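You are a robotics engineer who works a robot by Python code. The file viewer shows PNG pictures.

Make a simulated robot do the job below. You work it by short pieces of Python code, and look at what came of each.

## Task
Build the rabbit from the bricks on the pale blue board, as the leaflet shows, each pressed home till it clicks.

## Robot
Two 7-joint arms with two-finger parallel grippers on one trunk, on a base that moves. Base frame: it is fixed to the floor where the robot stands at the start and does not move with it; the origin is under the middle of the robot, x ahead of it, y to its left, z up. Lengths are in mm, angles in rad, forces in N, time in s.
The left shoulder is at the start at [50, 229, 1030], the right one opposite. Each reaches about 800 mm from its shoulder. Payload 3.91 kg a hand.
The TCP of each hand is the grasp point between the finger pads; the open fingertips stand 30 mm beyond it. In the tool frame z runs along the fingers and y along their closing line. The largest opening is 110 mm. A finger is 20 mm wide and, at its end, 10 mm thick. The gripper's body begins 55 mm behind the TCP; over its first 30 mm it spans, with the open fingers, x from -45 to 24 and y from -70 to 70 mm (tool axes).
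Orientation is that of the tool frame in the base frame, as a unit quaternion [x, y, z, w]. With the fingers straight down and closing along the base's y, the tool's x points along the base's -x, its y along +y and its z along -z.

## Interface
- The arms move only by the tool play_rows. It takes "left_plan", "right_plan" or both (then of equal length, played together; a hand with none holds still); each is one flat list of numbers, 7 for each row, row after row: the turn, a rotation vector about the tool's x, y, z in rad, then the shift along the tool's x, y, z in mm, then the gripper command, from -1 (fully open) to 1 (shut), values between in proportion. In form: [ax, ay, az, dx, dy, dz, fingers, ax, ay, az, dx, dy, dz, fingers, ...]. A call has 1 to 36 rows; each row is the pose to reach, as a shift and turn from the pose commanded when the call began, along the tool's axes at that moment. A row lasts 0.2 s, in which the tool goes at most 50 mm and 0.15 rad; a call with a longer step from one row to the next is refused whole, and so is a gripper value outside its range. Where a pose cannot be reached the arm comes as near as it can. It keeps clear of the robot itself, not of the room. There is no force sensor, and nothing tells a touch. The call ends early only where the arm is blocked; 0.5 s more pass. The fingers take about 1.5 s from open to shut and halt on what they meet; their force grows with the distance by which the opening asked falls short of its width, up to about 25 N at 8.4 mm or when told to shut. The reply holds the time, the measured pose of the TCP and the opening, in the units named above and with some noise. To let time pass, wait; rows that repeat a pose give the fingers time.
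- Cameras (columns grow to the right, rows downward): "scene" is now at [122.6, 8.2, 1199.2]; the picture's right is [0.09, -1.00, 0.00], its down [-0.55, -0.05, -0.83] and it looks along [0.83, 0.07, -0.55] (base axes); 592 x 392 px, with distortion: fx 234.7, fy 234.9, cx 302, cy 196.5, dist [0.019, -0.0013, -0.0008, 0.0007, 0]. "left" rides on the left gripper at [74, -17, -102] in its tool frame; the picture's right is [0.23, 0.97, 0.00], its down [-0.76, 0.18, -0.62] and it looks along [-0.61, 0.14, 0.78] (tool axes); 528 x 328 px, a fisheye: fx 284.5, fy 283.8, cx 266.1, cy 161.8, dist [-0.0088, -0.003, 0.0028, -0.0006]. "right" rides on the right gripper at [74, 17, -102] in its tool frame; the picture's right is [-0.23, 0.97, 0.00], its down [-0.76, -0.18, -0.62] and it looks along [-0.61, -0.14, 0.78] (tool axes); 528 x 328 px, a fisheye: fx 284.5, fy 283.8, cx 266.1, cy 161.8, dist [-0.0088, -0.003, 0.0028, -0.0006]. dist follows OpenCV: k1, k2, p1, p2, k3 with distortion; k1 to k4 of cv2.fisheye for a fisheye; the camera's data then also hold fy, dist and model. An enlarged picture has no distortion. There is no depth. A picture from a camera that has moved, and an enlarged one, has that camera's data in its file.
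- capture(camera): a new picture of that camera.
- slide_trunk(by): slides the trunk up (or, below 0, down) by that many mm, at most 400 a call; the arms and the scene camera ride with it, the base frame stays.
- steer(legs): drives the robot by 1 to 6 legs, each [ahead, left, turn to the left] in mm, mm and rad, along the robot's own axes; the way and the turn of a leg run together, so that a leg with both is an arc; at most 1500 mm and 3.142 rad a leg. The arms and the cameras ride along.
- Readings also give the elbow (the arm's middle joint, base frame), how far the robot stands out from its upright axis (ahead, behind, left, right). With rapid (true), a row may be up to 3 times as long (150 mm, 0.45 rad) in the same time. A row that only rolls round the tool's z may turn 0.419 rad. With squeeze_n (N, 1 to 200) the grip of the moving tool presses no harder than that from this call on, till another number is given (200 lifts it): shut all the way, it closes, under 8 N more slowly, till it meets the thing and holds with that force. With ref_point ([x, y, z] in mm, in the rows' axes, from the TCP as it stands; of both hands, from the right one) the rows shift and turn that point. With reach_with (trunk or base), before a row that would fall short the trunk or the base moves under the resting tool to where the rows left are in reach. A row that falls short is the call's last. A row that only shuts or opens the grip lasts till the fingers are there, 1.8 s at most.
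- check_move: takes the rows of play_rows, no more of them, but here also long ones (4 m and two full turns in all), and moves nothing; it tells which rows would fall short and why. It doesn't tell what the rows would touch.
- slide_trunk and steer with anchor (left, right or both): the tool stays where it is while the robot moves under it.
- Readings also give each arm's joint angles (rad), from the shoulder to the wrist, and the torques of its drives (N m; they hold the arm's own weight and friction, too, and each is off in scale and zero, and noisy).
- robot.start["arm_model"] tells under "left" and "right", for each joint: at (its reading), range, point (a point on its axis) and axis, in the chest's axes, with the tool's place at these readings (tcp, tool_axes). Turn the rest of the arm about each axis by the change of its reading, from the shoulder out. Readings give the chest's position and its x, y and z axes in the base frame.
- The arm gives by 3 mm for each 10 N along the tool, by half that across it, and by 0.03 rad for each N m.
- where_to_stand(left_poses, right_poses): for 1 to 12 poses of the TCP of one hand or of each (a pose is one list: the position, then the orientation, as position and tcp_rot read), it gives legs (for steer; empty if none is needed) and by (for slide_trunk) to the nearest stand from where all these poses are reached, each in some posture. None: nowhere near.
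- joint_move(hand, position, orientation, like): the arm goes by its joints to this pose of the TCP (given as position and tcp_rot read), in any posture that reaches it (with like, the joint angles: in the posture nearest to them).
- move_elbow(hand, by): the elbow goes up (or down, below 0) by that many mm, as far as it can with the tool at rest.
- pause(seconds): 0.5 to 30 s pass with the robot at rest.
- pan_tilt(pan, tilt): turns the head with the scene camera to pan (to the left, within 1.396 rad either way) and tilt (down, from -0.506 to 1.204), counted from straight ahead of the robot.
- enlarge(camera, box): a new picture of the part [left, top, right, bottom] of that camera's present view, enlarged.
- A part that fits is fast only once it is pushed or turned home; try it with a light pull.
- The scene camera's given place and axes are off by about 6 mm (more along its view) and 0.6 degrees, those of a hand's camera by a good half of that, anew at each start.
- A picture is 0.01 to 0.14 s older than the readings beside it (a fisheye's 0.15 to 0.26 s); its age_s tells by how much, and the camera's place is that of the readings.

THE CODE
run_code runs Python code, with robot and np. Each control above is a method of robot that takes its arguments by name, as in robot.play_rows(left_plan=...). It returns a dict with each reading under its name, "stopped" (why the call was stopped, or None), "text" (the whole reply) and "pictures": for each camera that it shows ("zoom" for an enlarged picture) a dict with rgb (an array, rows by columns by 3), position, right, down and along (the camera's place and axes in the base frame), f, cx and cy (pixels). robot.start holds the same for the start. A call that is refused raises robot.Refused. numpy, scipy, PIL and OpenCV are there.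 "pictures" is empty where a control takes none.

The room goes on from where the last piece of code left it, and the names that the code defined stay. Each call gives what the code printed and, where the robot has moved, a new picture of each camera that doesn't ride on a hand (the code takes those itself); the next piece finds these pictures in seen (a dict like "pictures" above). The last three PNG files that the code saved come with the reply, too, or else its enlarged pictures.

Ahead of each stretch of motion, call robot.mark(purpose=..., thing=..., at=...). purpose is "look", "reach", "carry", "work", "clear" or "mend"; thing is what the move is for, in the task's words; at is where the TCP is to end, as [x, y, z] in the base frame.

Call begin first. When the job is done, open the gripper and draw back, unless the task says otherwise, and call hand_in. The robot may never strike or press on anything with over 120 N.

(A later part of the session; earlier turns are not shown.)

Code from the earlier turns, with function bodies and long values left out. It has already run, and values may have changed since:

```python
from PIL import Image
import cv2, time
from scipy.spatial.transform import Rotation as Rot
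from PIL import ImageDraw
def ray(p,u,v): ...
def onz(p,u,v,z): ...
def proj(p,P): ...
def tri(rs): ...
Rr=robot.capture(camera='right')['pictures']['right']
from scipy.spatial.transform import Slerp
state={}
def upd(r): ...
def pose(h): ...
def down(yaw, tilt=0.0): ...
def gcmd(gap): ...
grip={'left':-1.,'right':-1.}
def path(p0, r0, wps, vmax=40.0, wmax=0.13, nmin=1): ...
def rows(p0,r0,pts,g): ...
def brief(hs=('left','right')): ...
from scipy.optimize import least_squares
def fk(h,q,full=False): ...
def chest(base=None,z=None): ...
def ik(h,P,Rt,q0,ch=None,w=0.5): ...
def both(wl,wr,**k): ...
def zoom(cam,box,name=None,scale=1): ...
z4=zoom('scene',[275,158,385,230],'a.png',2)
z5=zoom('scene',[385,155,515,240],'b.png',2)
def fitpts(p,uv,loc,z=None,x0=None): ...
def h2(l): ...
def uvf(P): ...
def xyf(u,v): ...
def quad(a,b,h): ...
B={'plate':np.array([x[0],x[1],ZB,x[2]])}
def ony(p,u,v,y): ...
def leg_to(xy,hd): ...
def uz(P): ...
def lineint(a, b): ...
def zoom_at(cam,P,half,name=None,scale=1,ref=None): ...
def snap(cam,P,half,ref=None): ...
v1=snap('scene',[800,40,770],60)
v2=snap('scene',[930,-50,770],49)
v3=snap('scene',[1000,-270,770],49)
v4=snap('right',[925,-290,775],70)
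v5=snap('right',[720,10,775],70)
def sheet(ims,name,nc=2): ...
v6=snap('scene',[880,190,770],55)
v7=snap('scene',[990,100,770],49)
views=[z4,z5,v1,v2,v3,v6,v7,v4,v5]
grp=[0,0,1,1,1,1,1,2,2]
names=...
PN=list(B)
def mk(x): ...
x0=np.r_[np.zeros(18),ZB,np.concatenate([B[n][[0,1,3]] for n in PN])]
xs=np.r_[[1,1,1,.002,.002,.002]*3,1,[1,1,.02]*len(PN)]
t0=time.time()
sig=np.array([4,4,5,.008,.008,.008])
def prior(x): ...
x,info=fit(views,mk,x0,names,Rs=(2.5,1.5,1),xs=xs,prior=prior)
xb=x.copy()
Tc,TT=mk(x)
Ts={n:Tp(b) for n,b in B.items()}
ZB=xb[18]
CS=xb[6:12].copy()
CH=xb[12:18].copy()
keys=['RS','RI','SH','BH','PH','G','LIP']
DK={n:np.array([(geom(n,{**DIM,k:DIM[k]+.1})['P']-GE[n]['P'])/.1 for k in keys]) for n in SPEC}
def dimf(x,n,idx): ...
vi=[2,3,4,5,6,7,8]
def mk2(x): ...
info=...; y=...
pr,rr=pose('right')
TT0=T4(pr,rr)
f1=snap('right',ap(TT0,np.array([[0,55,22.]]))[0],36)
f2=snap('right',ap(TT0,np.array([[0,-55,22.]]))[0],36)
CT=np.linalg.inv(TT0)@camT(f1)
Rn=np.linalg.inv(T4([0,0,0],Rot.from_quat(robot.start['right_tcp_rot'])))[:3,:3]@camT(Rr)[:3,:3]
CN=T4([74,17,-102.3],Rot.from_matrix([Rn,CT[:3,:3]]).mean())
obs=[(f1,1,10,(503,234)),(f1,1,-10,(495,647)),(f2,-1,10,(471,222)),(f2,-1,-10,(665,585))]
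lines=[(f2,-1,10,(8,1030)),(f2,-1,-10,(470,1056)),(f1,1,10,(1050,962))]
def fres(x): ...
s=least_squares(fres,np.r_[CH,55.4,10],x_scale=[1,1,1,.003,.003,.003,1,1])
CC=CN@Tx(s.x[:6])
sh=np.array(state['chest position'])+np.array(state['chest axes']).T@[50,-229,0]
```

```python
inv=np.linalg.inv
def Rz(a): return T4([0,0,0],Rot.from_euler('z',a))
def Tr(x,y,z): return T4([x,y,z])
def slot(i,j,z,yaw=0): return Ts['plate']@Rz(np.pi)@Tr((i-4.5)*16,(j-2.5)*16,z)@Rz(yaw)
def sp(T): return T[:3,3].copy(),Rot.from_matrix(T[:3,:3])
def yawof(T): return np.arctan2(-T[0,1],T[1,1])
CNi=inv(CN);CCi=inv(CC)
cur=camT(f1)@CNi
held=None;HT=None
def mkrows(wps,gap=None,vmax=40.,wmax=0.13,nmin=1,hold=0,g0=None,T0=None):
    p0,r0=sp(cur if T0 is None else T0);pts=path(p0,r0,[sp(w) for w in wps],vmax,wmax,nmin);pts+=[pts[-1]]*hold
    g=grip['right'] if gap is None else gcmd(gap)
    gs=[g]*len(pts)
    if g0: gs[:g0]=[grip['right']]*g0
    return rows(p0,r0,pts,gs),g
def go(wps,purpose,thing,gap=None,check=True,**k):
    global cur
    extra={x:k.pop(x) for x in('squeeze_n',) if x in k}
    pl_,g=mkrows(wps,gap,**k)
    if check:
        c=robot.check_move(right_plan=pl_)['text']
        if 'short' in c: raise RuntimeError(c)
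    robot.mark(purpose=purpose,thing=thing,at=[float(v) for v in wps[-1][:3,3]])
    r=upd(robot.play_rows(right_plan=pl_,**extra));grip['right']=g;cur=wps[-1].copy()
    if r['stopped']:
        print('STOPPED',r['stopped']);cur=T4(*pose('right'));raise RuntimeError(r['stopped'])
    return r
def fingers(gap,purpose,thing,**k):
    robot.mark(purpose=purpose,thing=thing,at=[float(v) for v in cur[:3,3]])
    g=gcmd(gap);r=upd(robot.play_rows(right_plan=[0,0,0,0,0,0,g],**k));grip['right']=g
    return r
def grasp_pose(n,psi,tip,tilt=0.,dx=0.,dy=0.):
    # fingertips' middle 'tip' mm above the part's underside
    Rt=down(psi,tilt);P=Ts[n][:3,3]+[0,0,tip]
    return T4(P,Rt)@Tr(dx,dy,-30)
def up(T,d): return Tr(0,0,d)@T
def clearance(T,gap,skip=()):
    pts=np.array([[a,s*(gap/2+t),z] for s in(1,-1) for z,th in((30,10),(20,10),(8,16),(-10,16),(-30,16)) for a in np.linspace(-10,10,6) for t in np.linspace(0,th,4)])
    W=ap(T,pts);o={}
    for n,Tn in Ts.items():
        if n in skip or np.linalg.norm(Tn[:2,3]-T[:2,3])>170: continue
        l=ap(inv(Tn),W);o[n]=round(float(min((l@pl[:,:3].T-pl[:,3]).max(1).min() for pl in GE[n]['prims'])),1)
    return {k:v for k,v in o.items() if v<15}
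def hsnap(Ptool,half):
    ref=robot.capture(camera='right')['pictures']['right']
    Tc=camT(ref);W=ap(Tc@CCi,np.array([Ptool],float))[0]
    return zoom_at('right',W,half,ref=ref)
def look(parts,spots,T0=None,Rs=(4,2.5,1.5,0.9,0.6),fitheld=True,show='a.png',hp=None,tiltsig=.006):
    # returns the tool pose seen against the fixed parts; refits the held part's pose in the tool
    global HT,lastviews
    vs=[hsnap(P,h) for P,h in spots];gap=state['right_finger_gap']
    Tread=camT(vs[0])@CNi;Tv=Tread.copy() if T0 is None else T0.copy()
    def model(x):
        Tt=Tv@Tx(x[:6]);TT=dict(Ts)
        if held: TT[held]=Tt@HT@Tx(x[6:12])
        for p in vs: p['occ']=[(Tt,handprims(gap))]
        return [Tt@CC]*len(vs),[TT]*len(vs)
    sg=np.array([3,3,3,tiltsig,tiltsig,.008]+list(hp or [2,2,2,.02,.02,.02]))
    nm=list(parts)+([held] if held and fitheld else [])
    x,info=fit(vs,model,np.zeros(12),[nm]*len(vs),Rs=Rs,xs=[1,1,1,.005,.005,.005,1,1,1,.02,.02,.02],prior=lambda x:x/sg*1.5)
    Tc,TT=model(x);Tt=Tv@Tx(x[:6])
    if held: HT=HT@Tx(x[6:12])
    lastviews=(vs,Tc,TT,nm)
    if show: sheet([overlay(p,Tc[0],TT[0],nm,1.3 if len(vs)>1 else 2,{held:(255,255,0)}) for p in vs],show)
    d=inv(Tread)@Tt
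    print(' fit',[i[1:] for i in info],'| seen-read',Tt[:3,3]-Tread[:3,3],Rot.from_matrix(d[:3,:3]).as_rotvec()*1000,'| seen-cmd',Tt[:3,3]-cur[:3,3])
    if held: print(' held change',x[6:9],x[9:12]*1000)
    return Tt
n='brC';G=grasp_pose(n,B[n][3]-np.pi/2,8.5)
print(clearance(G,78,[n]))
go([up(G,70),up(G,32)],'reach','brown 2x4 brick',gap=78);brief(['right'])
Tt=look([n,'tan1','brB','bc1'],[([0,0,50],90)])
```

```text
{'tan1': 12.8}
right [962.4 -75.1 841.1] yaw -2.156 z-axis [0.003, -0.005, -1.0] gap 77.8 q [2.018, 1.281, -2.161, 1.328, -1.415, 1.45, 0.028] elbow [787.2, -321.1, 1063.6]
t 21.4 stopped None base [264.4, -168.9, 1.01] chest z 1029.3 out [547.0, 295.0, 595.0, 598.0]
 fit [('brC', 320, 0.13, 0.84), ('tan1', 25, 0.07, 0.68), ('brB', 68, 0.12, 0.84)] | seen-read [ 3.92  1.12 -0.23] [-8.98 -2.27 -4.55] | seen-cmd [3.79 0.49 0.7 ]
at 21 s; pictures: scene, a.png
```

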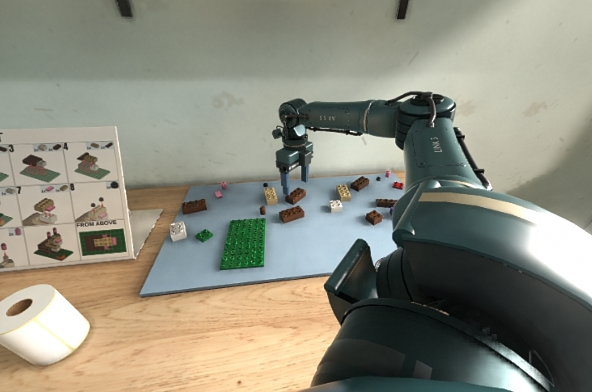

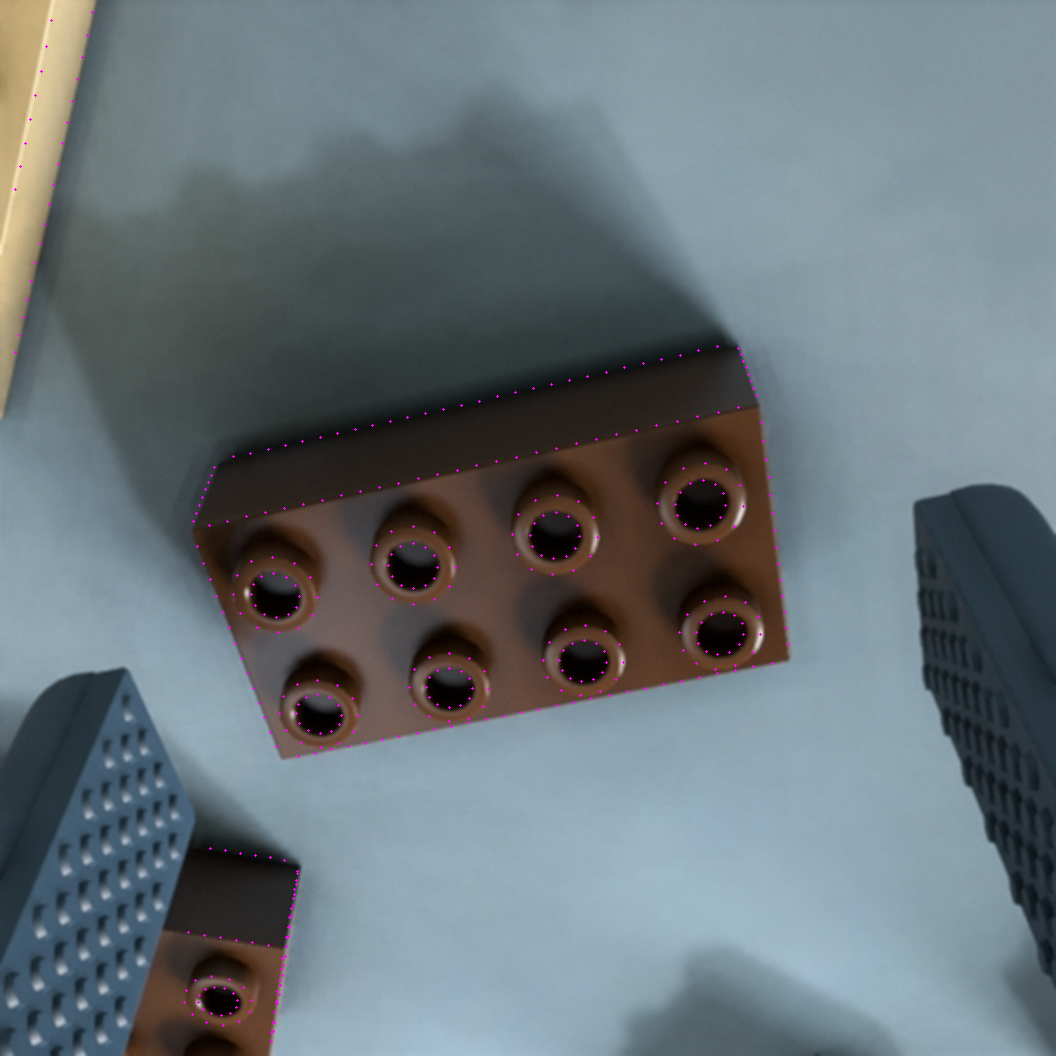

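```python
def adopt(Tt,ref=(0,0,38),tiltw=0.):
    # take the seen position (at ref) and yaw as the current pose; the tilt only in part
    global cur
    d=Rot.from_matrix(Tt[:3,:3]@cur[:3,:3].T).as_rotvec();print(' seen-cmd rot (base axes, mrad)',d*1000)
    R=Rot.from_rotvec(d*[tiltw,tiltw,1]).as_matrix()@cur[:3,:3]
    ref=np.array(ref,float);cur=T4(ap(Tt,ref[None])[0]-R@ref,R)
adopt(Tt)
go([up(G,14),G],'reach','brown 2x4 brick',vmax=14)
fingers(0,'reach','brown 2x4 brick');brief(['right'])
def take(n):
    global held,HT
    held=n;HT=inv(cur)@Ts.pop(n)
take('brC')
Tt=look(['tan1','brB'],[([0,0,30],95)])
print(HT.round(3))
```

```text
seen-cmd rot (base axes, mrad) [-10.36  -8.44   7.61]
right [957.9 -77.7 807.8] yaw -2.165 z-axis [0.001, -0.002, -1.0] gap 62.4 q [1.948, 1.292, -2.171, 1.351, -1.421, 1.367, 0.051] elbow [788.2, -317.0, 1056.7]
t 23.5 stopped None base [264.4, -168.9, 1.01] chest z 1029.3 out [543.0, 295.0, 595.0, 595.0]
 fit [('brB', 27, 0.09, 0.96), ('brC', 297, 0.1, 0.85)] | seen-read [ 2.55 -0.05  0.03] [ -3.52  -0.04 -10.35] | seen-cmd [-1.77 -1.75 -1.45]
 held change [-0.06  2.47  0.83] [12.3   3.26  2.13]
[[ 0.    1.   -0.01  2.47]
 [ 1.   -0.    0.   -0.07]
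 [ 0.   -0.01 -1.   37.67]
 [ 0.    0.    0.    1.  ]]
at 24 s; pictures: scene, a.png
```

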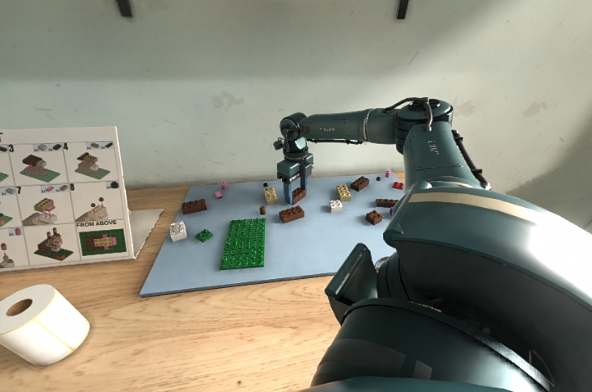

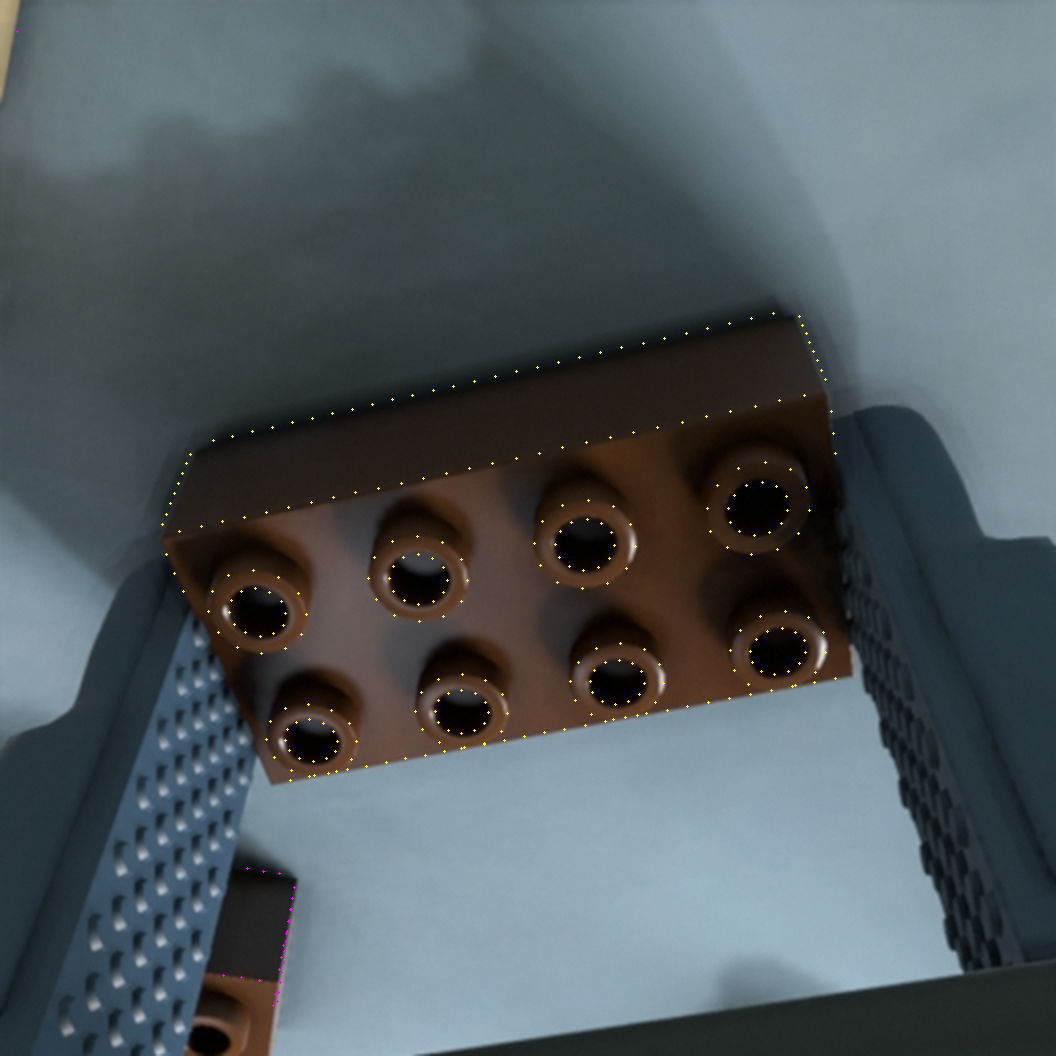

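```python
def interpT(A_,B_,s):
    p=A_[:3,3]*(1-s)+B_[:3,3]*s
    return T4(p,Slerp([0,1],Rot.from_matrix([A_[:3,:3],B_[:3,:3]]))(s))
def withz(T,z): T=T.copy();T[2,3]=z;return T
def arc(A_,B_,zc,za=None,zb=None):
    # rise to za, cross at zc, come down from zb; long turns keep the way round that the yaw numbers give
    za=za if za is not None else max(A_[2,3],zc-14);zb=zb if zb is not None else max(B_[2,3],zc-14)
    L=max(np.linalg.norm(A_[:2,3]-B_[:2,3]),1);e=min(.3,30/L)
    w=[withz(A_,za)] if za>A_[2,3]+1 else []
    w+=[withz(interpT(A_,B_,e),zc),withz(interpT(A_,B_,1-e),zc)]
    if zb>B_[2,3]+1: w+=[withz(B_,zb)]
    return w+[B_]
def wrap(a): return (a+np.pi)%(2*np.pi)-np.pi
def pick_sym(S_,psi,sym):
    c=[S_@Rz(k*2*np.pi/sym) for k in range(sym)]
    return min(c,key=lambda T:abs(wrap(yawof(T@inv(HT))-psi)))
def level(T):
    return T
PSI=B['plate'][3]
SL=pick_sym(slot(2.5,3.5,6.4),PSI-np.pi/2,2)
def seat(SL,keep=True):
    # tool pose that seats the held part; keeps the present tilt of the hand
    T=SL@inv(HT)
    if not keep: return T
    R=Rot.from_euler('z',wrap(bp(SL)[3]-bp(cur@HT)[3])).as_matrix()@cur[:3,:3]
    return T4(SL[:3,3]-R@HT[:3,3],R)
H=up(seat(SL),10)
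go(arc(cur,H,cur[2,3]+45),'carry','brown 2x4 brick');brief(['right'])
Tt=look(['plate'],[([0,0,30],85),([-10,0,70],150)],T0=cur)
def report(Tt,SL):
    E=inv(SL)@Tt@HT;a=Rot.from_matrix(E[:3,:3]).as_rotvec()*1000
    print(' part in slot frame: xyz',E[:3,3],'rot mrad',a);return E
report(Tt,SL);
```

```text
right [798.8  20.  822.9] yaw -1.418 z-axis [-0.004, -0.002, -1.0] gap 62.4 q [1.948, 1.141, -2.098, 1.798, -1.454, 1.361, -0.11] elbow [793.4, -273.3, 1073.6]
t 25.7 stopped None base [264.4, -168.9, 1.01] chest z 1028.3 out [534.0, 295.0, 595.0, 573.0]
 fit [('plate', 195, 0.09, 0.92), ('brC', 292, 0.13, 0.88), ('plate', 705, 0.11, 0.87), ('brC', 285, 0.11, 0.88)] | seen-read [1.03 1.62 5.79] [-2.65 -1.88 -0.03] | seen-cmd [-1.82  1.11  4.64]
 held change [-0.24 -0.72 -0.77] [-7.16  2.18 -1.35]
 part in slot frame: xyz [-1.9   0.68 13.86] rot mrad [ 5.05  6.89 -8.35]
at 26 s; pictures: scene, a.png
```

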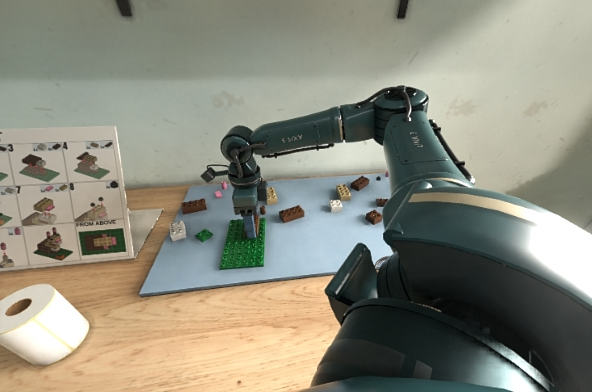

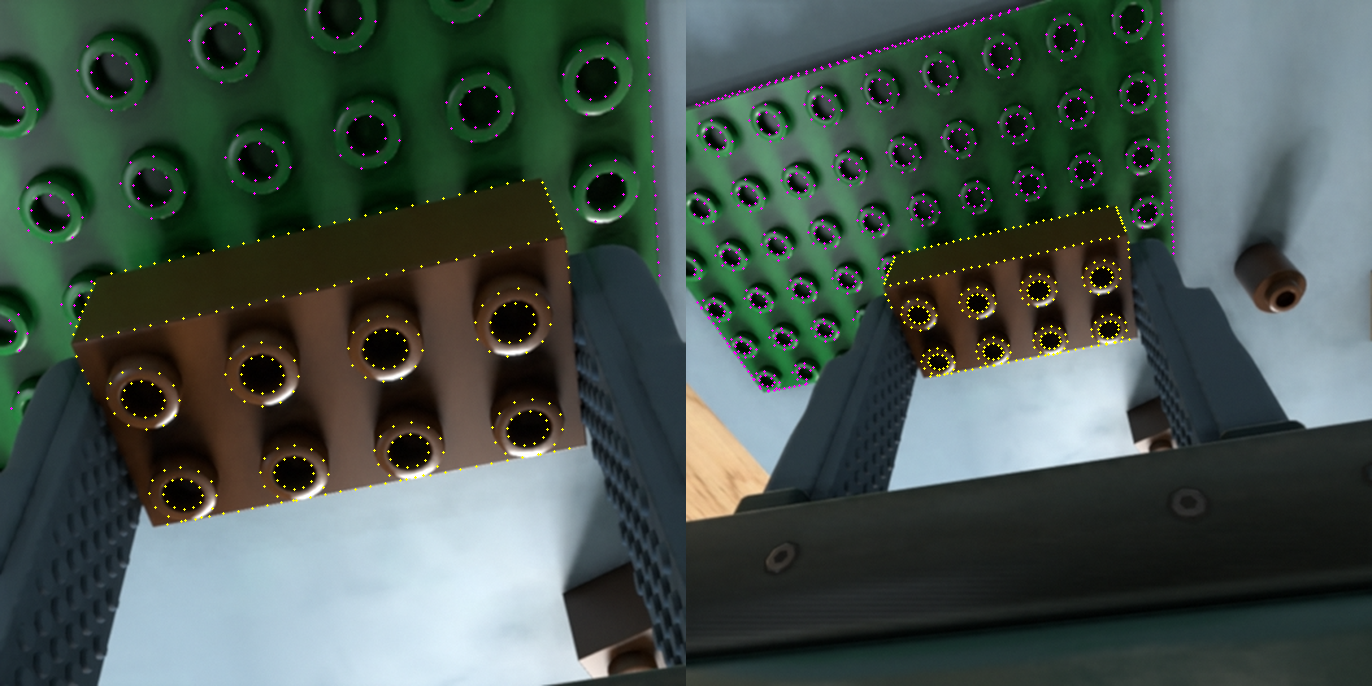

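```python
vs=[hsnap([0,0,30],85),hsnap([-10,0,70],150),hsnap([20,70,55],70),hsnap([40,0,55],70)]
def cm(x): return [Tt@Tx(x)@CC]*len(vs),[{**Ts,held:Tt@Tx(x)@HT}]*len(vs)
for p in vs: p['occ']=[(Tt,handprims(62.4))]
for nm in (['plate'],['bc1'],['bc1','brB','tan1']):
    x,info=fit(vs,cm,np.zeros(6),[nm]*len(vs),Rs=(5,3,1.5,.8),xs=[1,1,1,.005,.005,.005],prior=lambda x:x/np.array([9,9,9,.003,.003,.003]))
    print(nm,(Tt@Tx(x))[:3,3],x[3:]*1000,info)
print('read',(camT(vs[0])@CNi)[:3,3],'cmd',cur[:3,3])
sv=snap('scene',Tt[:3,3]-[20,0,40],49)
TT={**Ts,held:Tt@HT};sv['occ']=[(Tt,handprims(62.4))]
x,info=fit([sv],lambda x:([camT(sv)@Tx(CS+x)],[TT]),np.zeros(6),[['plate','bc1','brB','grn']],Rs=(3,1.5,.8),xs=[1,1,1,.002,.002,.002],prior=lambda x:x/np.array([2,2,2,.003,.003,.003]));print(x,info)
overlay(sv,camT(sv)@Tx(CS+x),TT,['plate','bc1','brB',held],2,{held:(255,255,0)}).save('a.png')
sheet([overlay(p,Tt@CC,TT,['plate','bc1','brB','tan1','grn'],1.3) for p in vs[2:]],'b.png')
```

```text
['plate'] [800.06  20.98 829.03] [-0.12  0.04 -0.01] [(0, 'plate', 196, 0.1, 0.92), (1, 'plate', 707, 0.12, 0.86), (2, 'plate', 106, 0.1, 0.96), (3, 'plate', 269, 0.12, 0.87)]
['bc1'] [798.7   23.7  833.01] [ 1.37 -4.85 -0.02] [(1, 'bc1', 105, 0.12, 0.91), (2, 'bc1', 113, 0.11, 0.86)]
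['bc1', 'brB', 'tan1'] [800.46  22.57 831.35] [10.53  1.04  6.84] [(0, 'brB', 9, 0.03, 0.56), (1, 'bc1', 107, 0.19, 0.68), (1, 'brB', 9, 0.15, 0.56), (2, 'bc1', 113, 0.15, 0.84), (2, 'tan1', 70, 0.14, 0.83)]
read [799.04  19.37 823.24] cmd [801.9   19.88 824.4 ]
[-0.63 -0.71  0.58 -0.    0.   -0.  ] [(0, 'plate', 950, 0.13, 0.79), (0, 'brB', 225, 0.12, 0.84), (0, 'grn', 132, 0.23, 0.75)]
at 26 s; pictures: a.png, b.png
```

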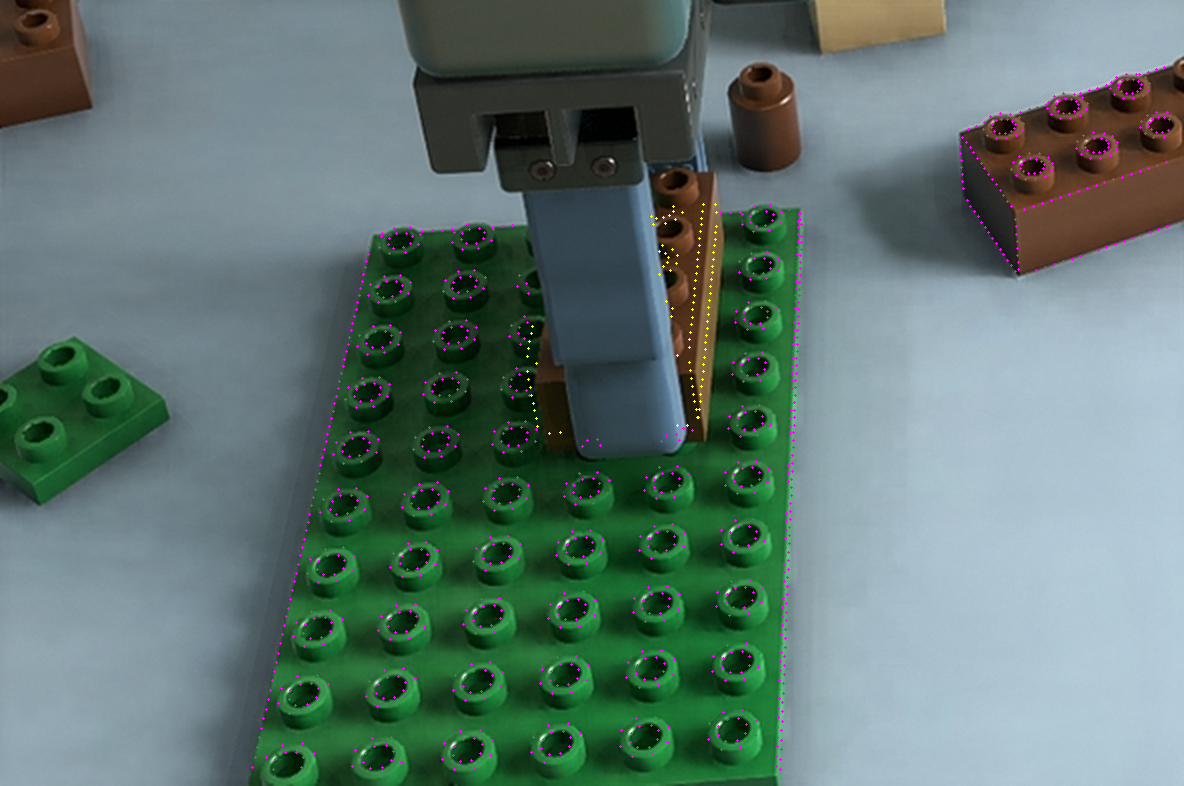

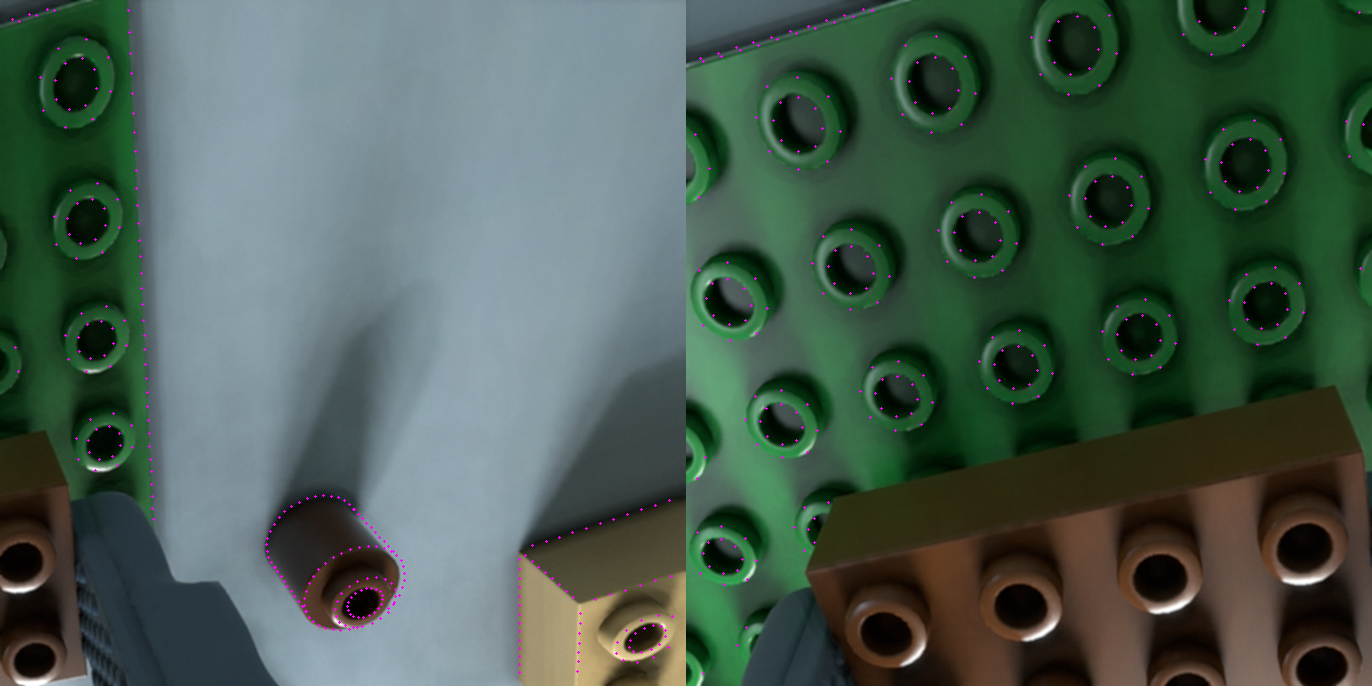

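```python
upd(robot.pause(seconds=0.5));brief(['right'])
Tt=look(['plate'],[([0,0,30],85),([-10,0,70],150)],T0=cur)
report(Tt,SL);print(HT[:3,3])
def scene_check(Tt,parts,name='b.png',fitheld=True,half=49,P=None):
    sv=snap('scene',(Tt@HT)[:3,3] if P is None else P,half)
    TT={**Ts};sv['occ']=[(Tt,handprims(state['right_finger_gap']))]
    if held: TT[held]=Tt@HT
    x,info=fit([sv],lambda x:([camT(sv)@Tx(CS+x)],[TT]),np.zeros(6),[parts],Rs=(3,1.5,.8),xs=[1,1,1,.002,.002,.002],prior=lambda x:x/np.array([2,2,2,.003,.003,.003]))
    Tc=camT(sv)@Tx(CS+x)
    if held and fitheld:
        y,i2=fit([sv],lambda y:([Tc],[{**TT,held:Tr(*y)@TT[held]}]),np.zeros(3),[[held]],Rs=(2,1,.6),prior=lambda y:np.r_[y/3,(y@(TT[held][:3,3]-Tc[:3,3]))/np.linalg.norm(TT[held][:3,3]-Tc[:3,3])*30])
        print(' scene: held is off by',y,i2)
    overlay(sv,Tc,TT,parts+([held] if held else []),2,{held:(255,255,0)}).save(name)
    return sv,Tc
scene_check(Tt,['plate']);
```

```text
right [798.8  20.  823.1] yaw -1.418 z-axis [-0.004, -0.002, -1.0] gap 62.4 q [1.95, 1.143, -2.098, 1.798, -1.454, 1.363, -0.11] elbow [792.6, -273.7, 1074.3]
t 26.2 stopped None base [264.4, -168.9, 1.01] chest z 1028.3 out [534.0, 295.0, 595.0, 573.0]
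 fit [('plate', 188, 0.09, 0.9), ('brC', 294, 0.12, 0.87), ('plate', 671, 0.12, 0.87), ('brC', 284, 0.09, 0.89)] | seen-read [ 1.2   0.38 -0.84] [-0.25  0.45  0.48] | seen-cmd [-1.67 -0.22 -1.81]
 held change [-0.05  0.03  0.08] [ 0.1   2.39 -1.4 ]
 part in slot frame: xyz [-2.09 -0.54  7.5 ] rot mrad [  7.48  11.22 -10.98]
[ 1.79 -0.35 38.37]
 scene: held is off by [0.46 0.52 0.67] [(0, 'brC', 91, 0.13, 0.92)]
at 26 s; pictures: scene, a.png, b.png
```

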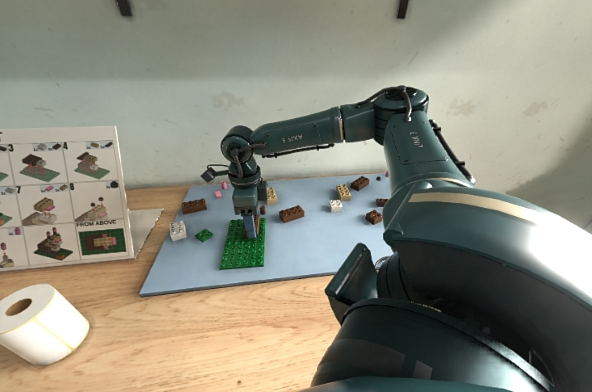

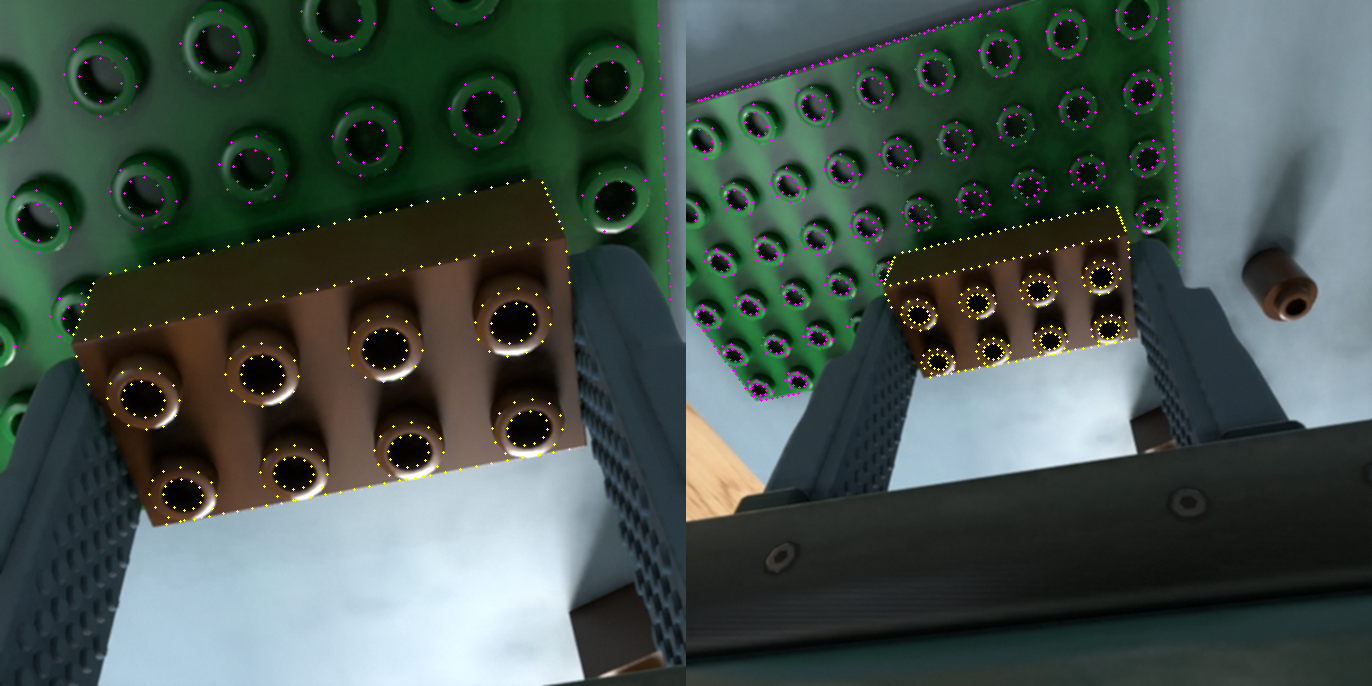

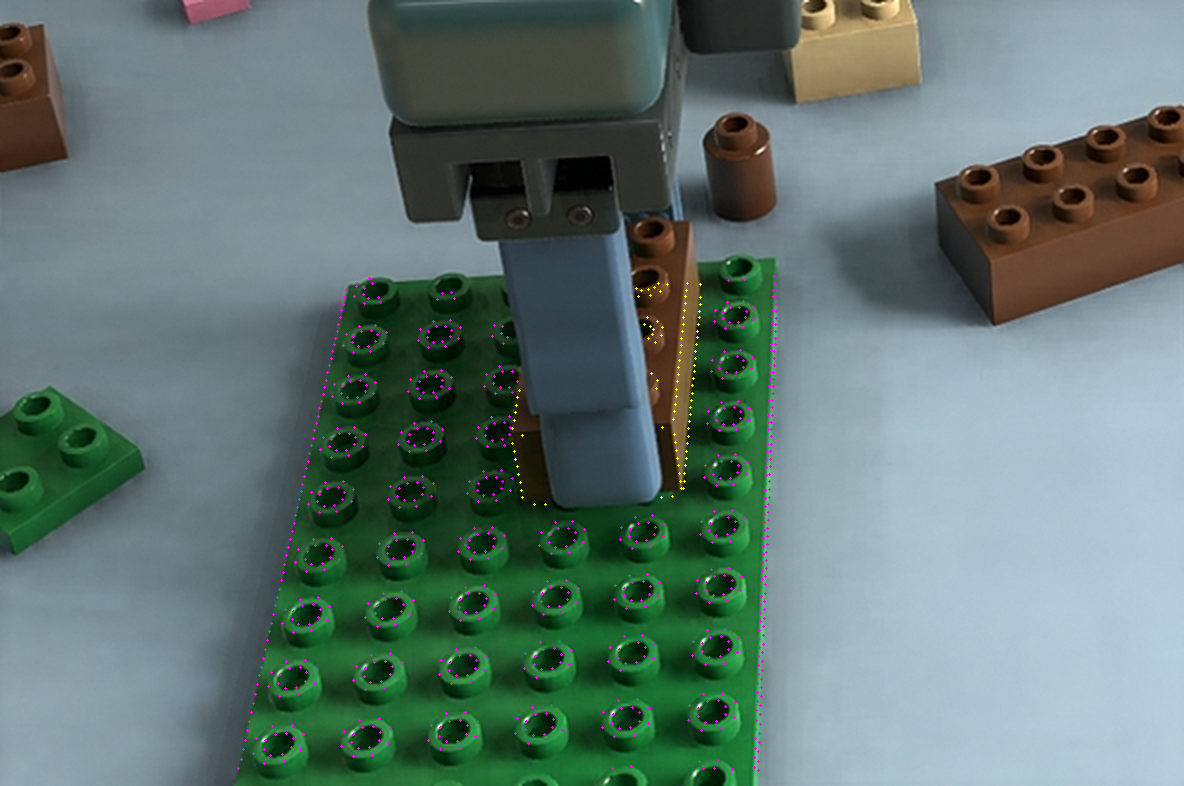

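```python
def settle(): upd(robot.pause(seconds=0.5))
HT=T4([0.3,0,-0.45])@HT
def aim(Tt,SL,h,tw=0.7):
    # commanded pose that puts the held part h above its slot, from the seen pose Tt
    global cur
    Pn=Tt@HT;d=Rot.from_matrix(SL[:3,:3]@Pn[:3,:3].T).as_rotvec()*[tw,tw,1]
    R=Rot.from_rotvec(d).as_matrix()@Tt[:3,:3];cur=Tt.copy()
    return T4(SL[:3,3]+[0,0,h]-R@HT[:3,3],R)
H=aim(Tt,SL,5.5)
go([H],'carry','brown 2x4 brick',nmin=2);settle();brief(['right'])
Tt=look(['plate'],[([0,0,30],85),([40,0,55],100)],T0=cur,Rs=(2,1.2,.7,.5))
report(Tt,SL);print(HT[:3,3])
scene_check(Tt,['plate']);
```

```text
right [800.4  21.6 819.2] yaw -1.409 z-axis [0.004, -0.001, -1.0] gap 62.4 q [1.944, 1.138, -2.1, 1.794, -1.464, 1.356, -0.117] elbow [793.4, -274.5, 1072.4]
t 27.3 stopped None base [264.4, -168.9, 1.01] chest z 1028.3 out [535.0, 295.0, 595.0, 572.0]
 fit [('plate', 182, 0.1, 0.86), ('brC', 293, 0.11, 0.88), ('plate', 471, 0.09, 0.9), ('brC', 290, 0.1, 0.92)] | seen-read [-0.18  0.1   0.38] [-2.03 -1.1   0.57] | seen-cmd [0.02 0.35 0.43]
 held change [-0.02 -0.38 -0.53] [-1.99  0.31  0.55]
 part in slot frame: xyz [0.15 0.1  5.4 ] rot mrad [ 3.69  1.46 -1.67]
[ 1.72 -0.37 38.46]
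 scene: held is off by [0.43 0.59 0.67] [(0, 'brC', 88, 0.12, 0.94)]
at 27 s; pictures: scene, a.png, b.png
```

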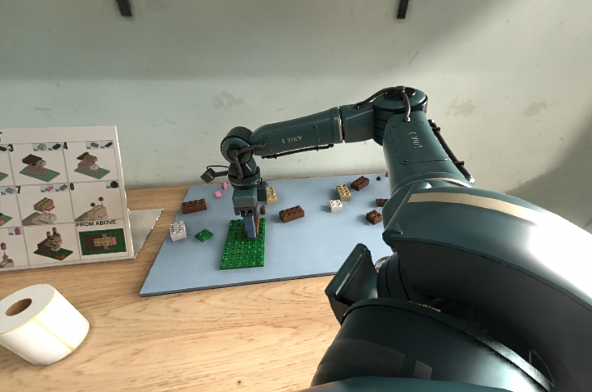

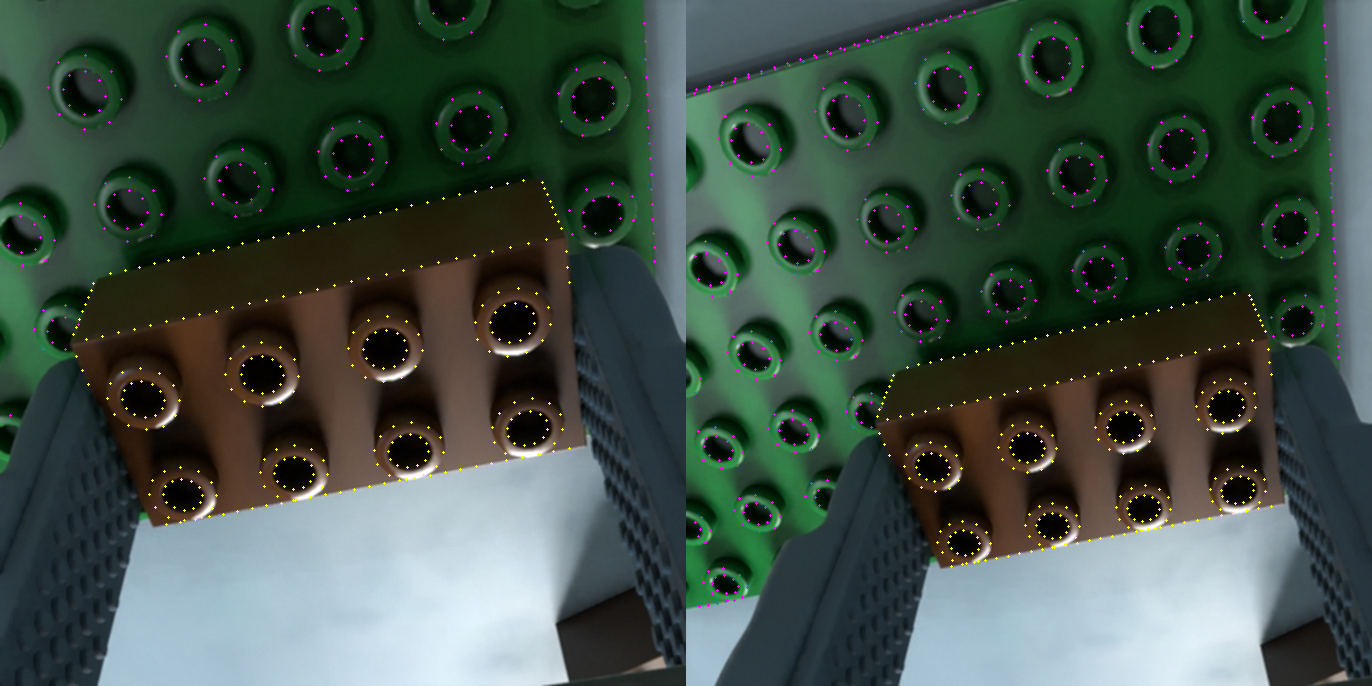

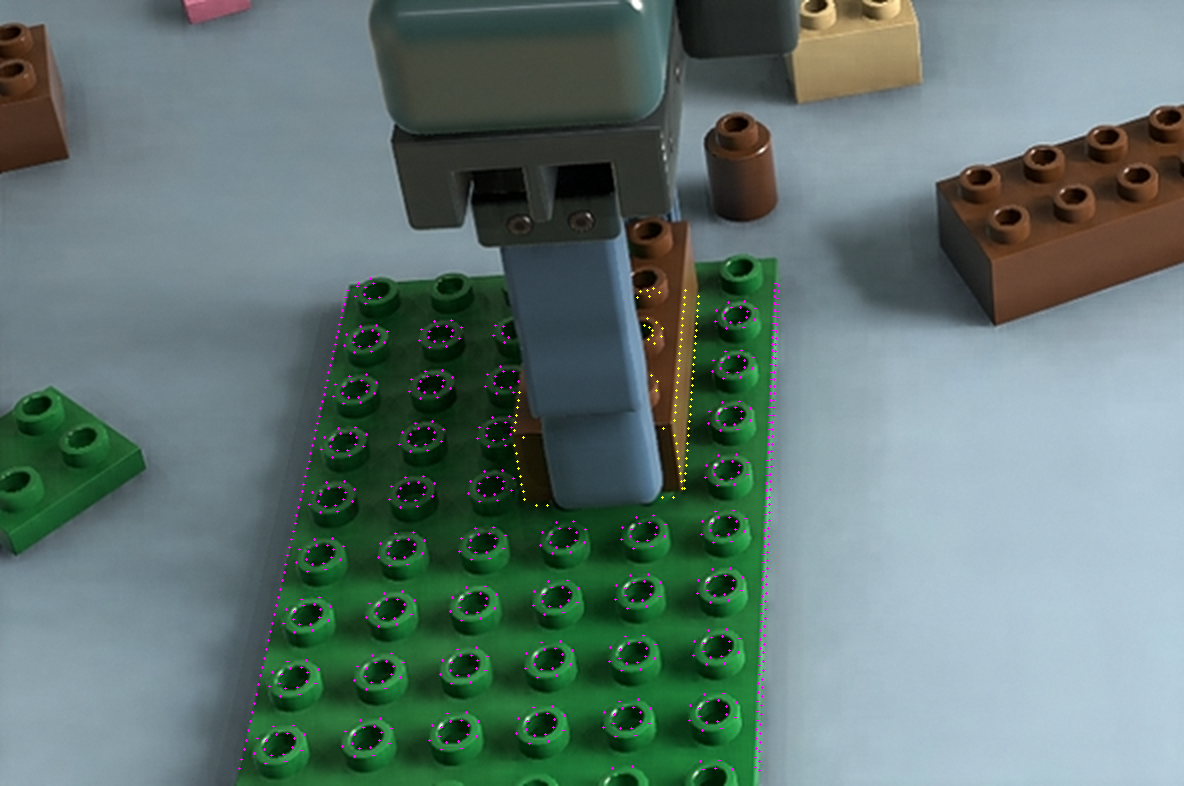

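```python
HT=T4([0.25,0,-0.4])@HT
Z=aim(Tt,SL,0,tw=0.5)
go([up(Z,3),up(Z,-6.5)],'work','brown 2x4 brick (press home)',vmax=3.5);settle();brief(['right'])
Tt=look(['plate'],[([0,0,30],85),([40,0,55],100)],T0=up(Z,1),Rs=(3,2,1.2,.7,.5))
report(Tt,SL);print(HT[:3,3],state['right_joint torques'])
scene_check(Tt,['plate']);
```

```text
right [798.9  19.8 816.7] yaw -1.399 z-axis [0.01, -0.003, -1.0] gap 62.4 q [1.932, 1.133, -2.098, 1.792, -1.475, 1.351, -0.12] elbow [792.6, -272.3, 1071.8]
t 29.1 stopped None base [264.4, -168.9, 1.01] chest z 1029.1 out [534.0, 295.0, 595.0, 571.0]
 fit [('plate', 189, 0.09, 0.89), ('brC', 291, 0.13, 0.9), ('plate', 470, 0.09, 0.9), ('brC', 293, 0.11, 0.93)] | seen-read [ 0.33 -0.46 -0.41] [-2.22 -0.34 10.45] | seen-cmd [-0.46 -0.14  9.15]
 held change [ 0.15 -0.27 -0.31] [-3.13 -5.35  2.57]
 part in slot frame: xyz [-0.09 -0.41  2.34] rot mrad [ -3.25 -10.52   0.05]
[ 1.7  -0.22 38.36] [3.84, -2.79, 1.09, 0.77, 0.37, -0.74, 0.0]
 scene: held is off by [0.44 0.57 0.67] [(0, 'brC', 85, 0.13, 0.94)]
at 29 s; pictures: scene, a.png, b.png
```

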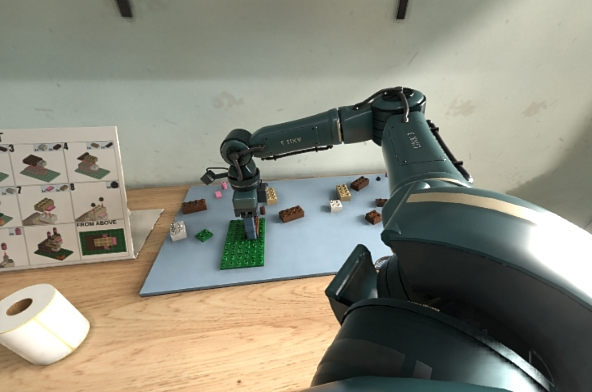

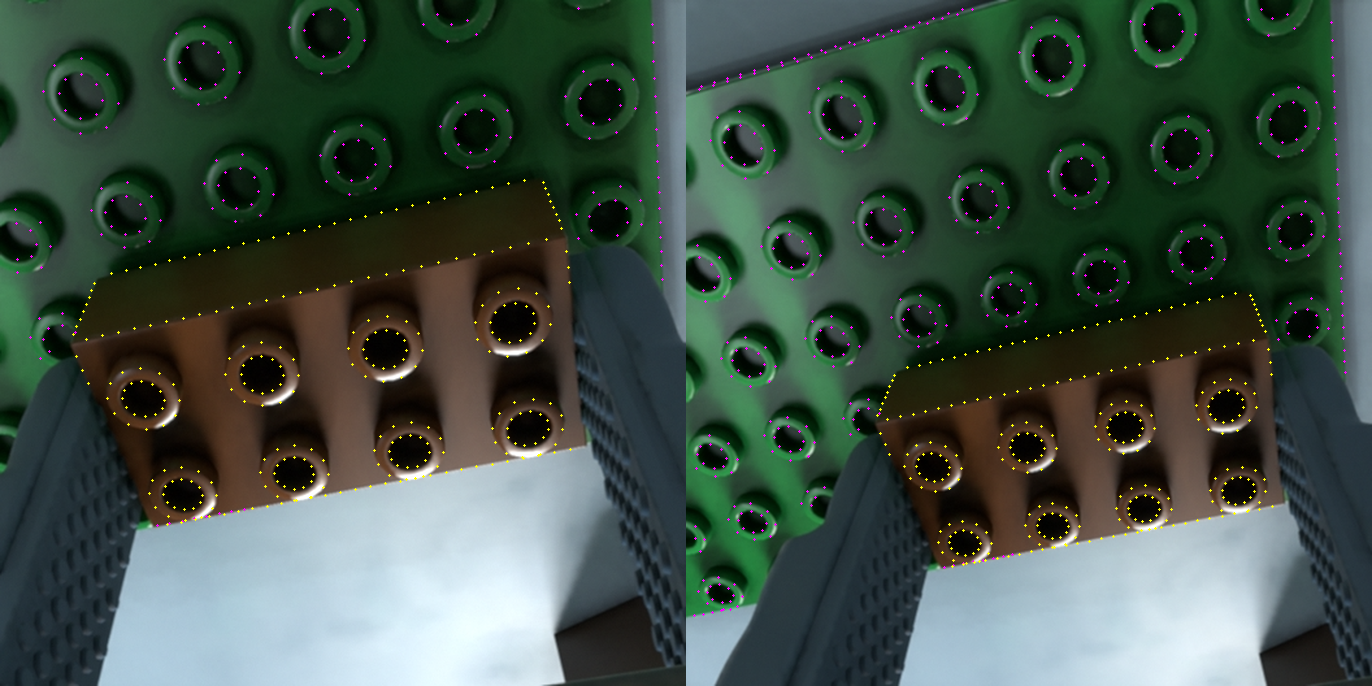

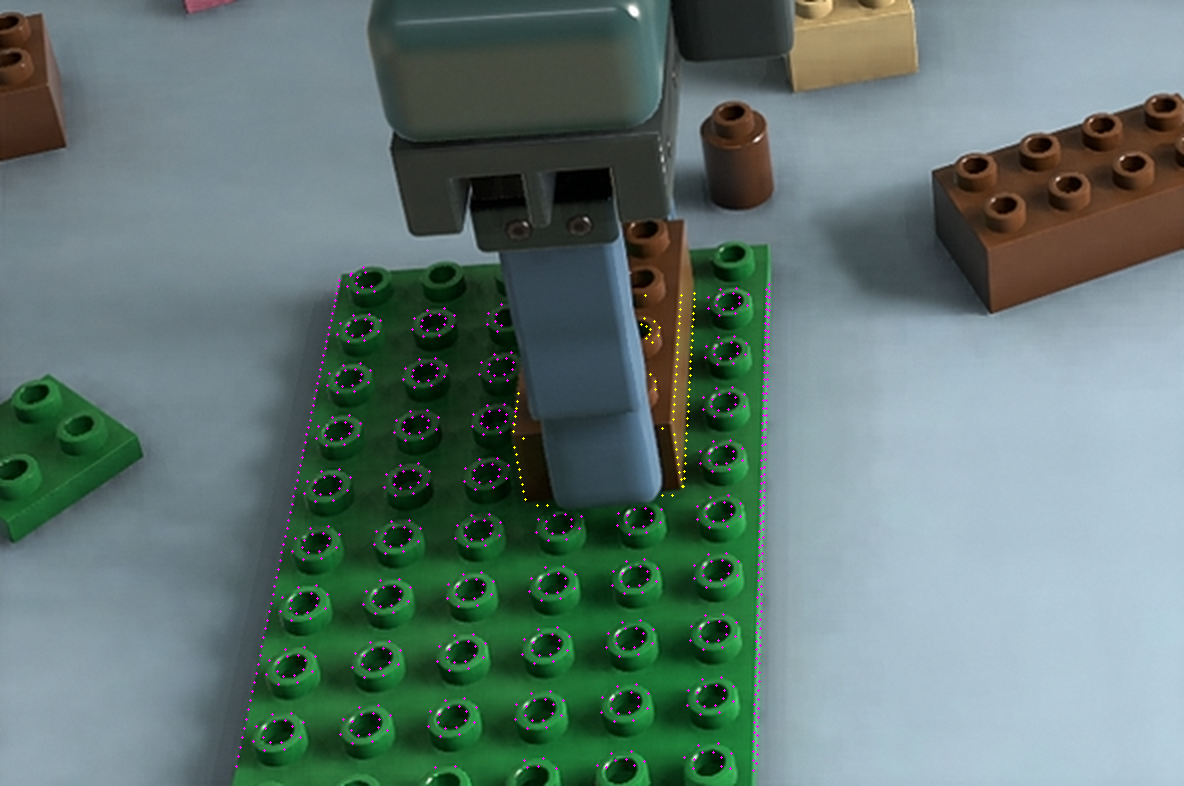

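```python
go([up(Z,-11.5)],'work','brown 2x4 brick (press home)',vmax=3.5);settle();brief(['right'])
Tt=look(['plate'],[([0,0,30],85),([40,0,55],100)],T0=up(Tt,-1),Rs=(3,2,1.2,.7,.5))
report(Tt,SL);print(HT[:3,3],state['right_joint torques'])
scene_check(Tt,['plate']);
```

```text
right [800.4  21.  814.8] yaw -1.399 z-axis [0.01, -0.001, -1.0] gap 62.4 q [1.925, 1.133, -2.1, 1.791, -1.478, 1.344, -0.12] elbow [794.1, -272.1, 1069.1]
t 30.3 stopped None base [264.4, -168.9, 1.01] chest z 1029.1 out [534.0, 295.0, 596.0, 571.0]
 fit [('plate', 223, 0.08, 0.89), ('brC', 285, 0.16, 0.84), ('plate', 487, 0.08, 0.91), ('brC', 287, 0.16, 0.82)] | seen-read [ 0.52  0.08 -1.34] [-4.33 -3.91  9.55] | seen-cmd [-0.48 -0.09 11.57]
 held change [ 0.14 -0.32  0.78] [-27.16  -1.46   0.46]
 part in slot frame: xyz [ 0.07 -0.72  0.55] rot mrad [-31.76 -12.95   0.42]
[ 1.38 -0.08 37.58] [2.47, -3.1, 0.45, 0.92, 0.34, -0.99, -0.02]
 scene: held is off by [0.19 0.44 0.35] [(0, 'brC', 84, 0.15, 0.82)]
at 30 s; pictures: scene, a.png, b.png
```

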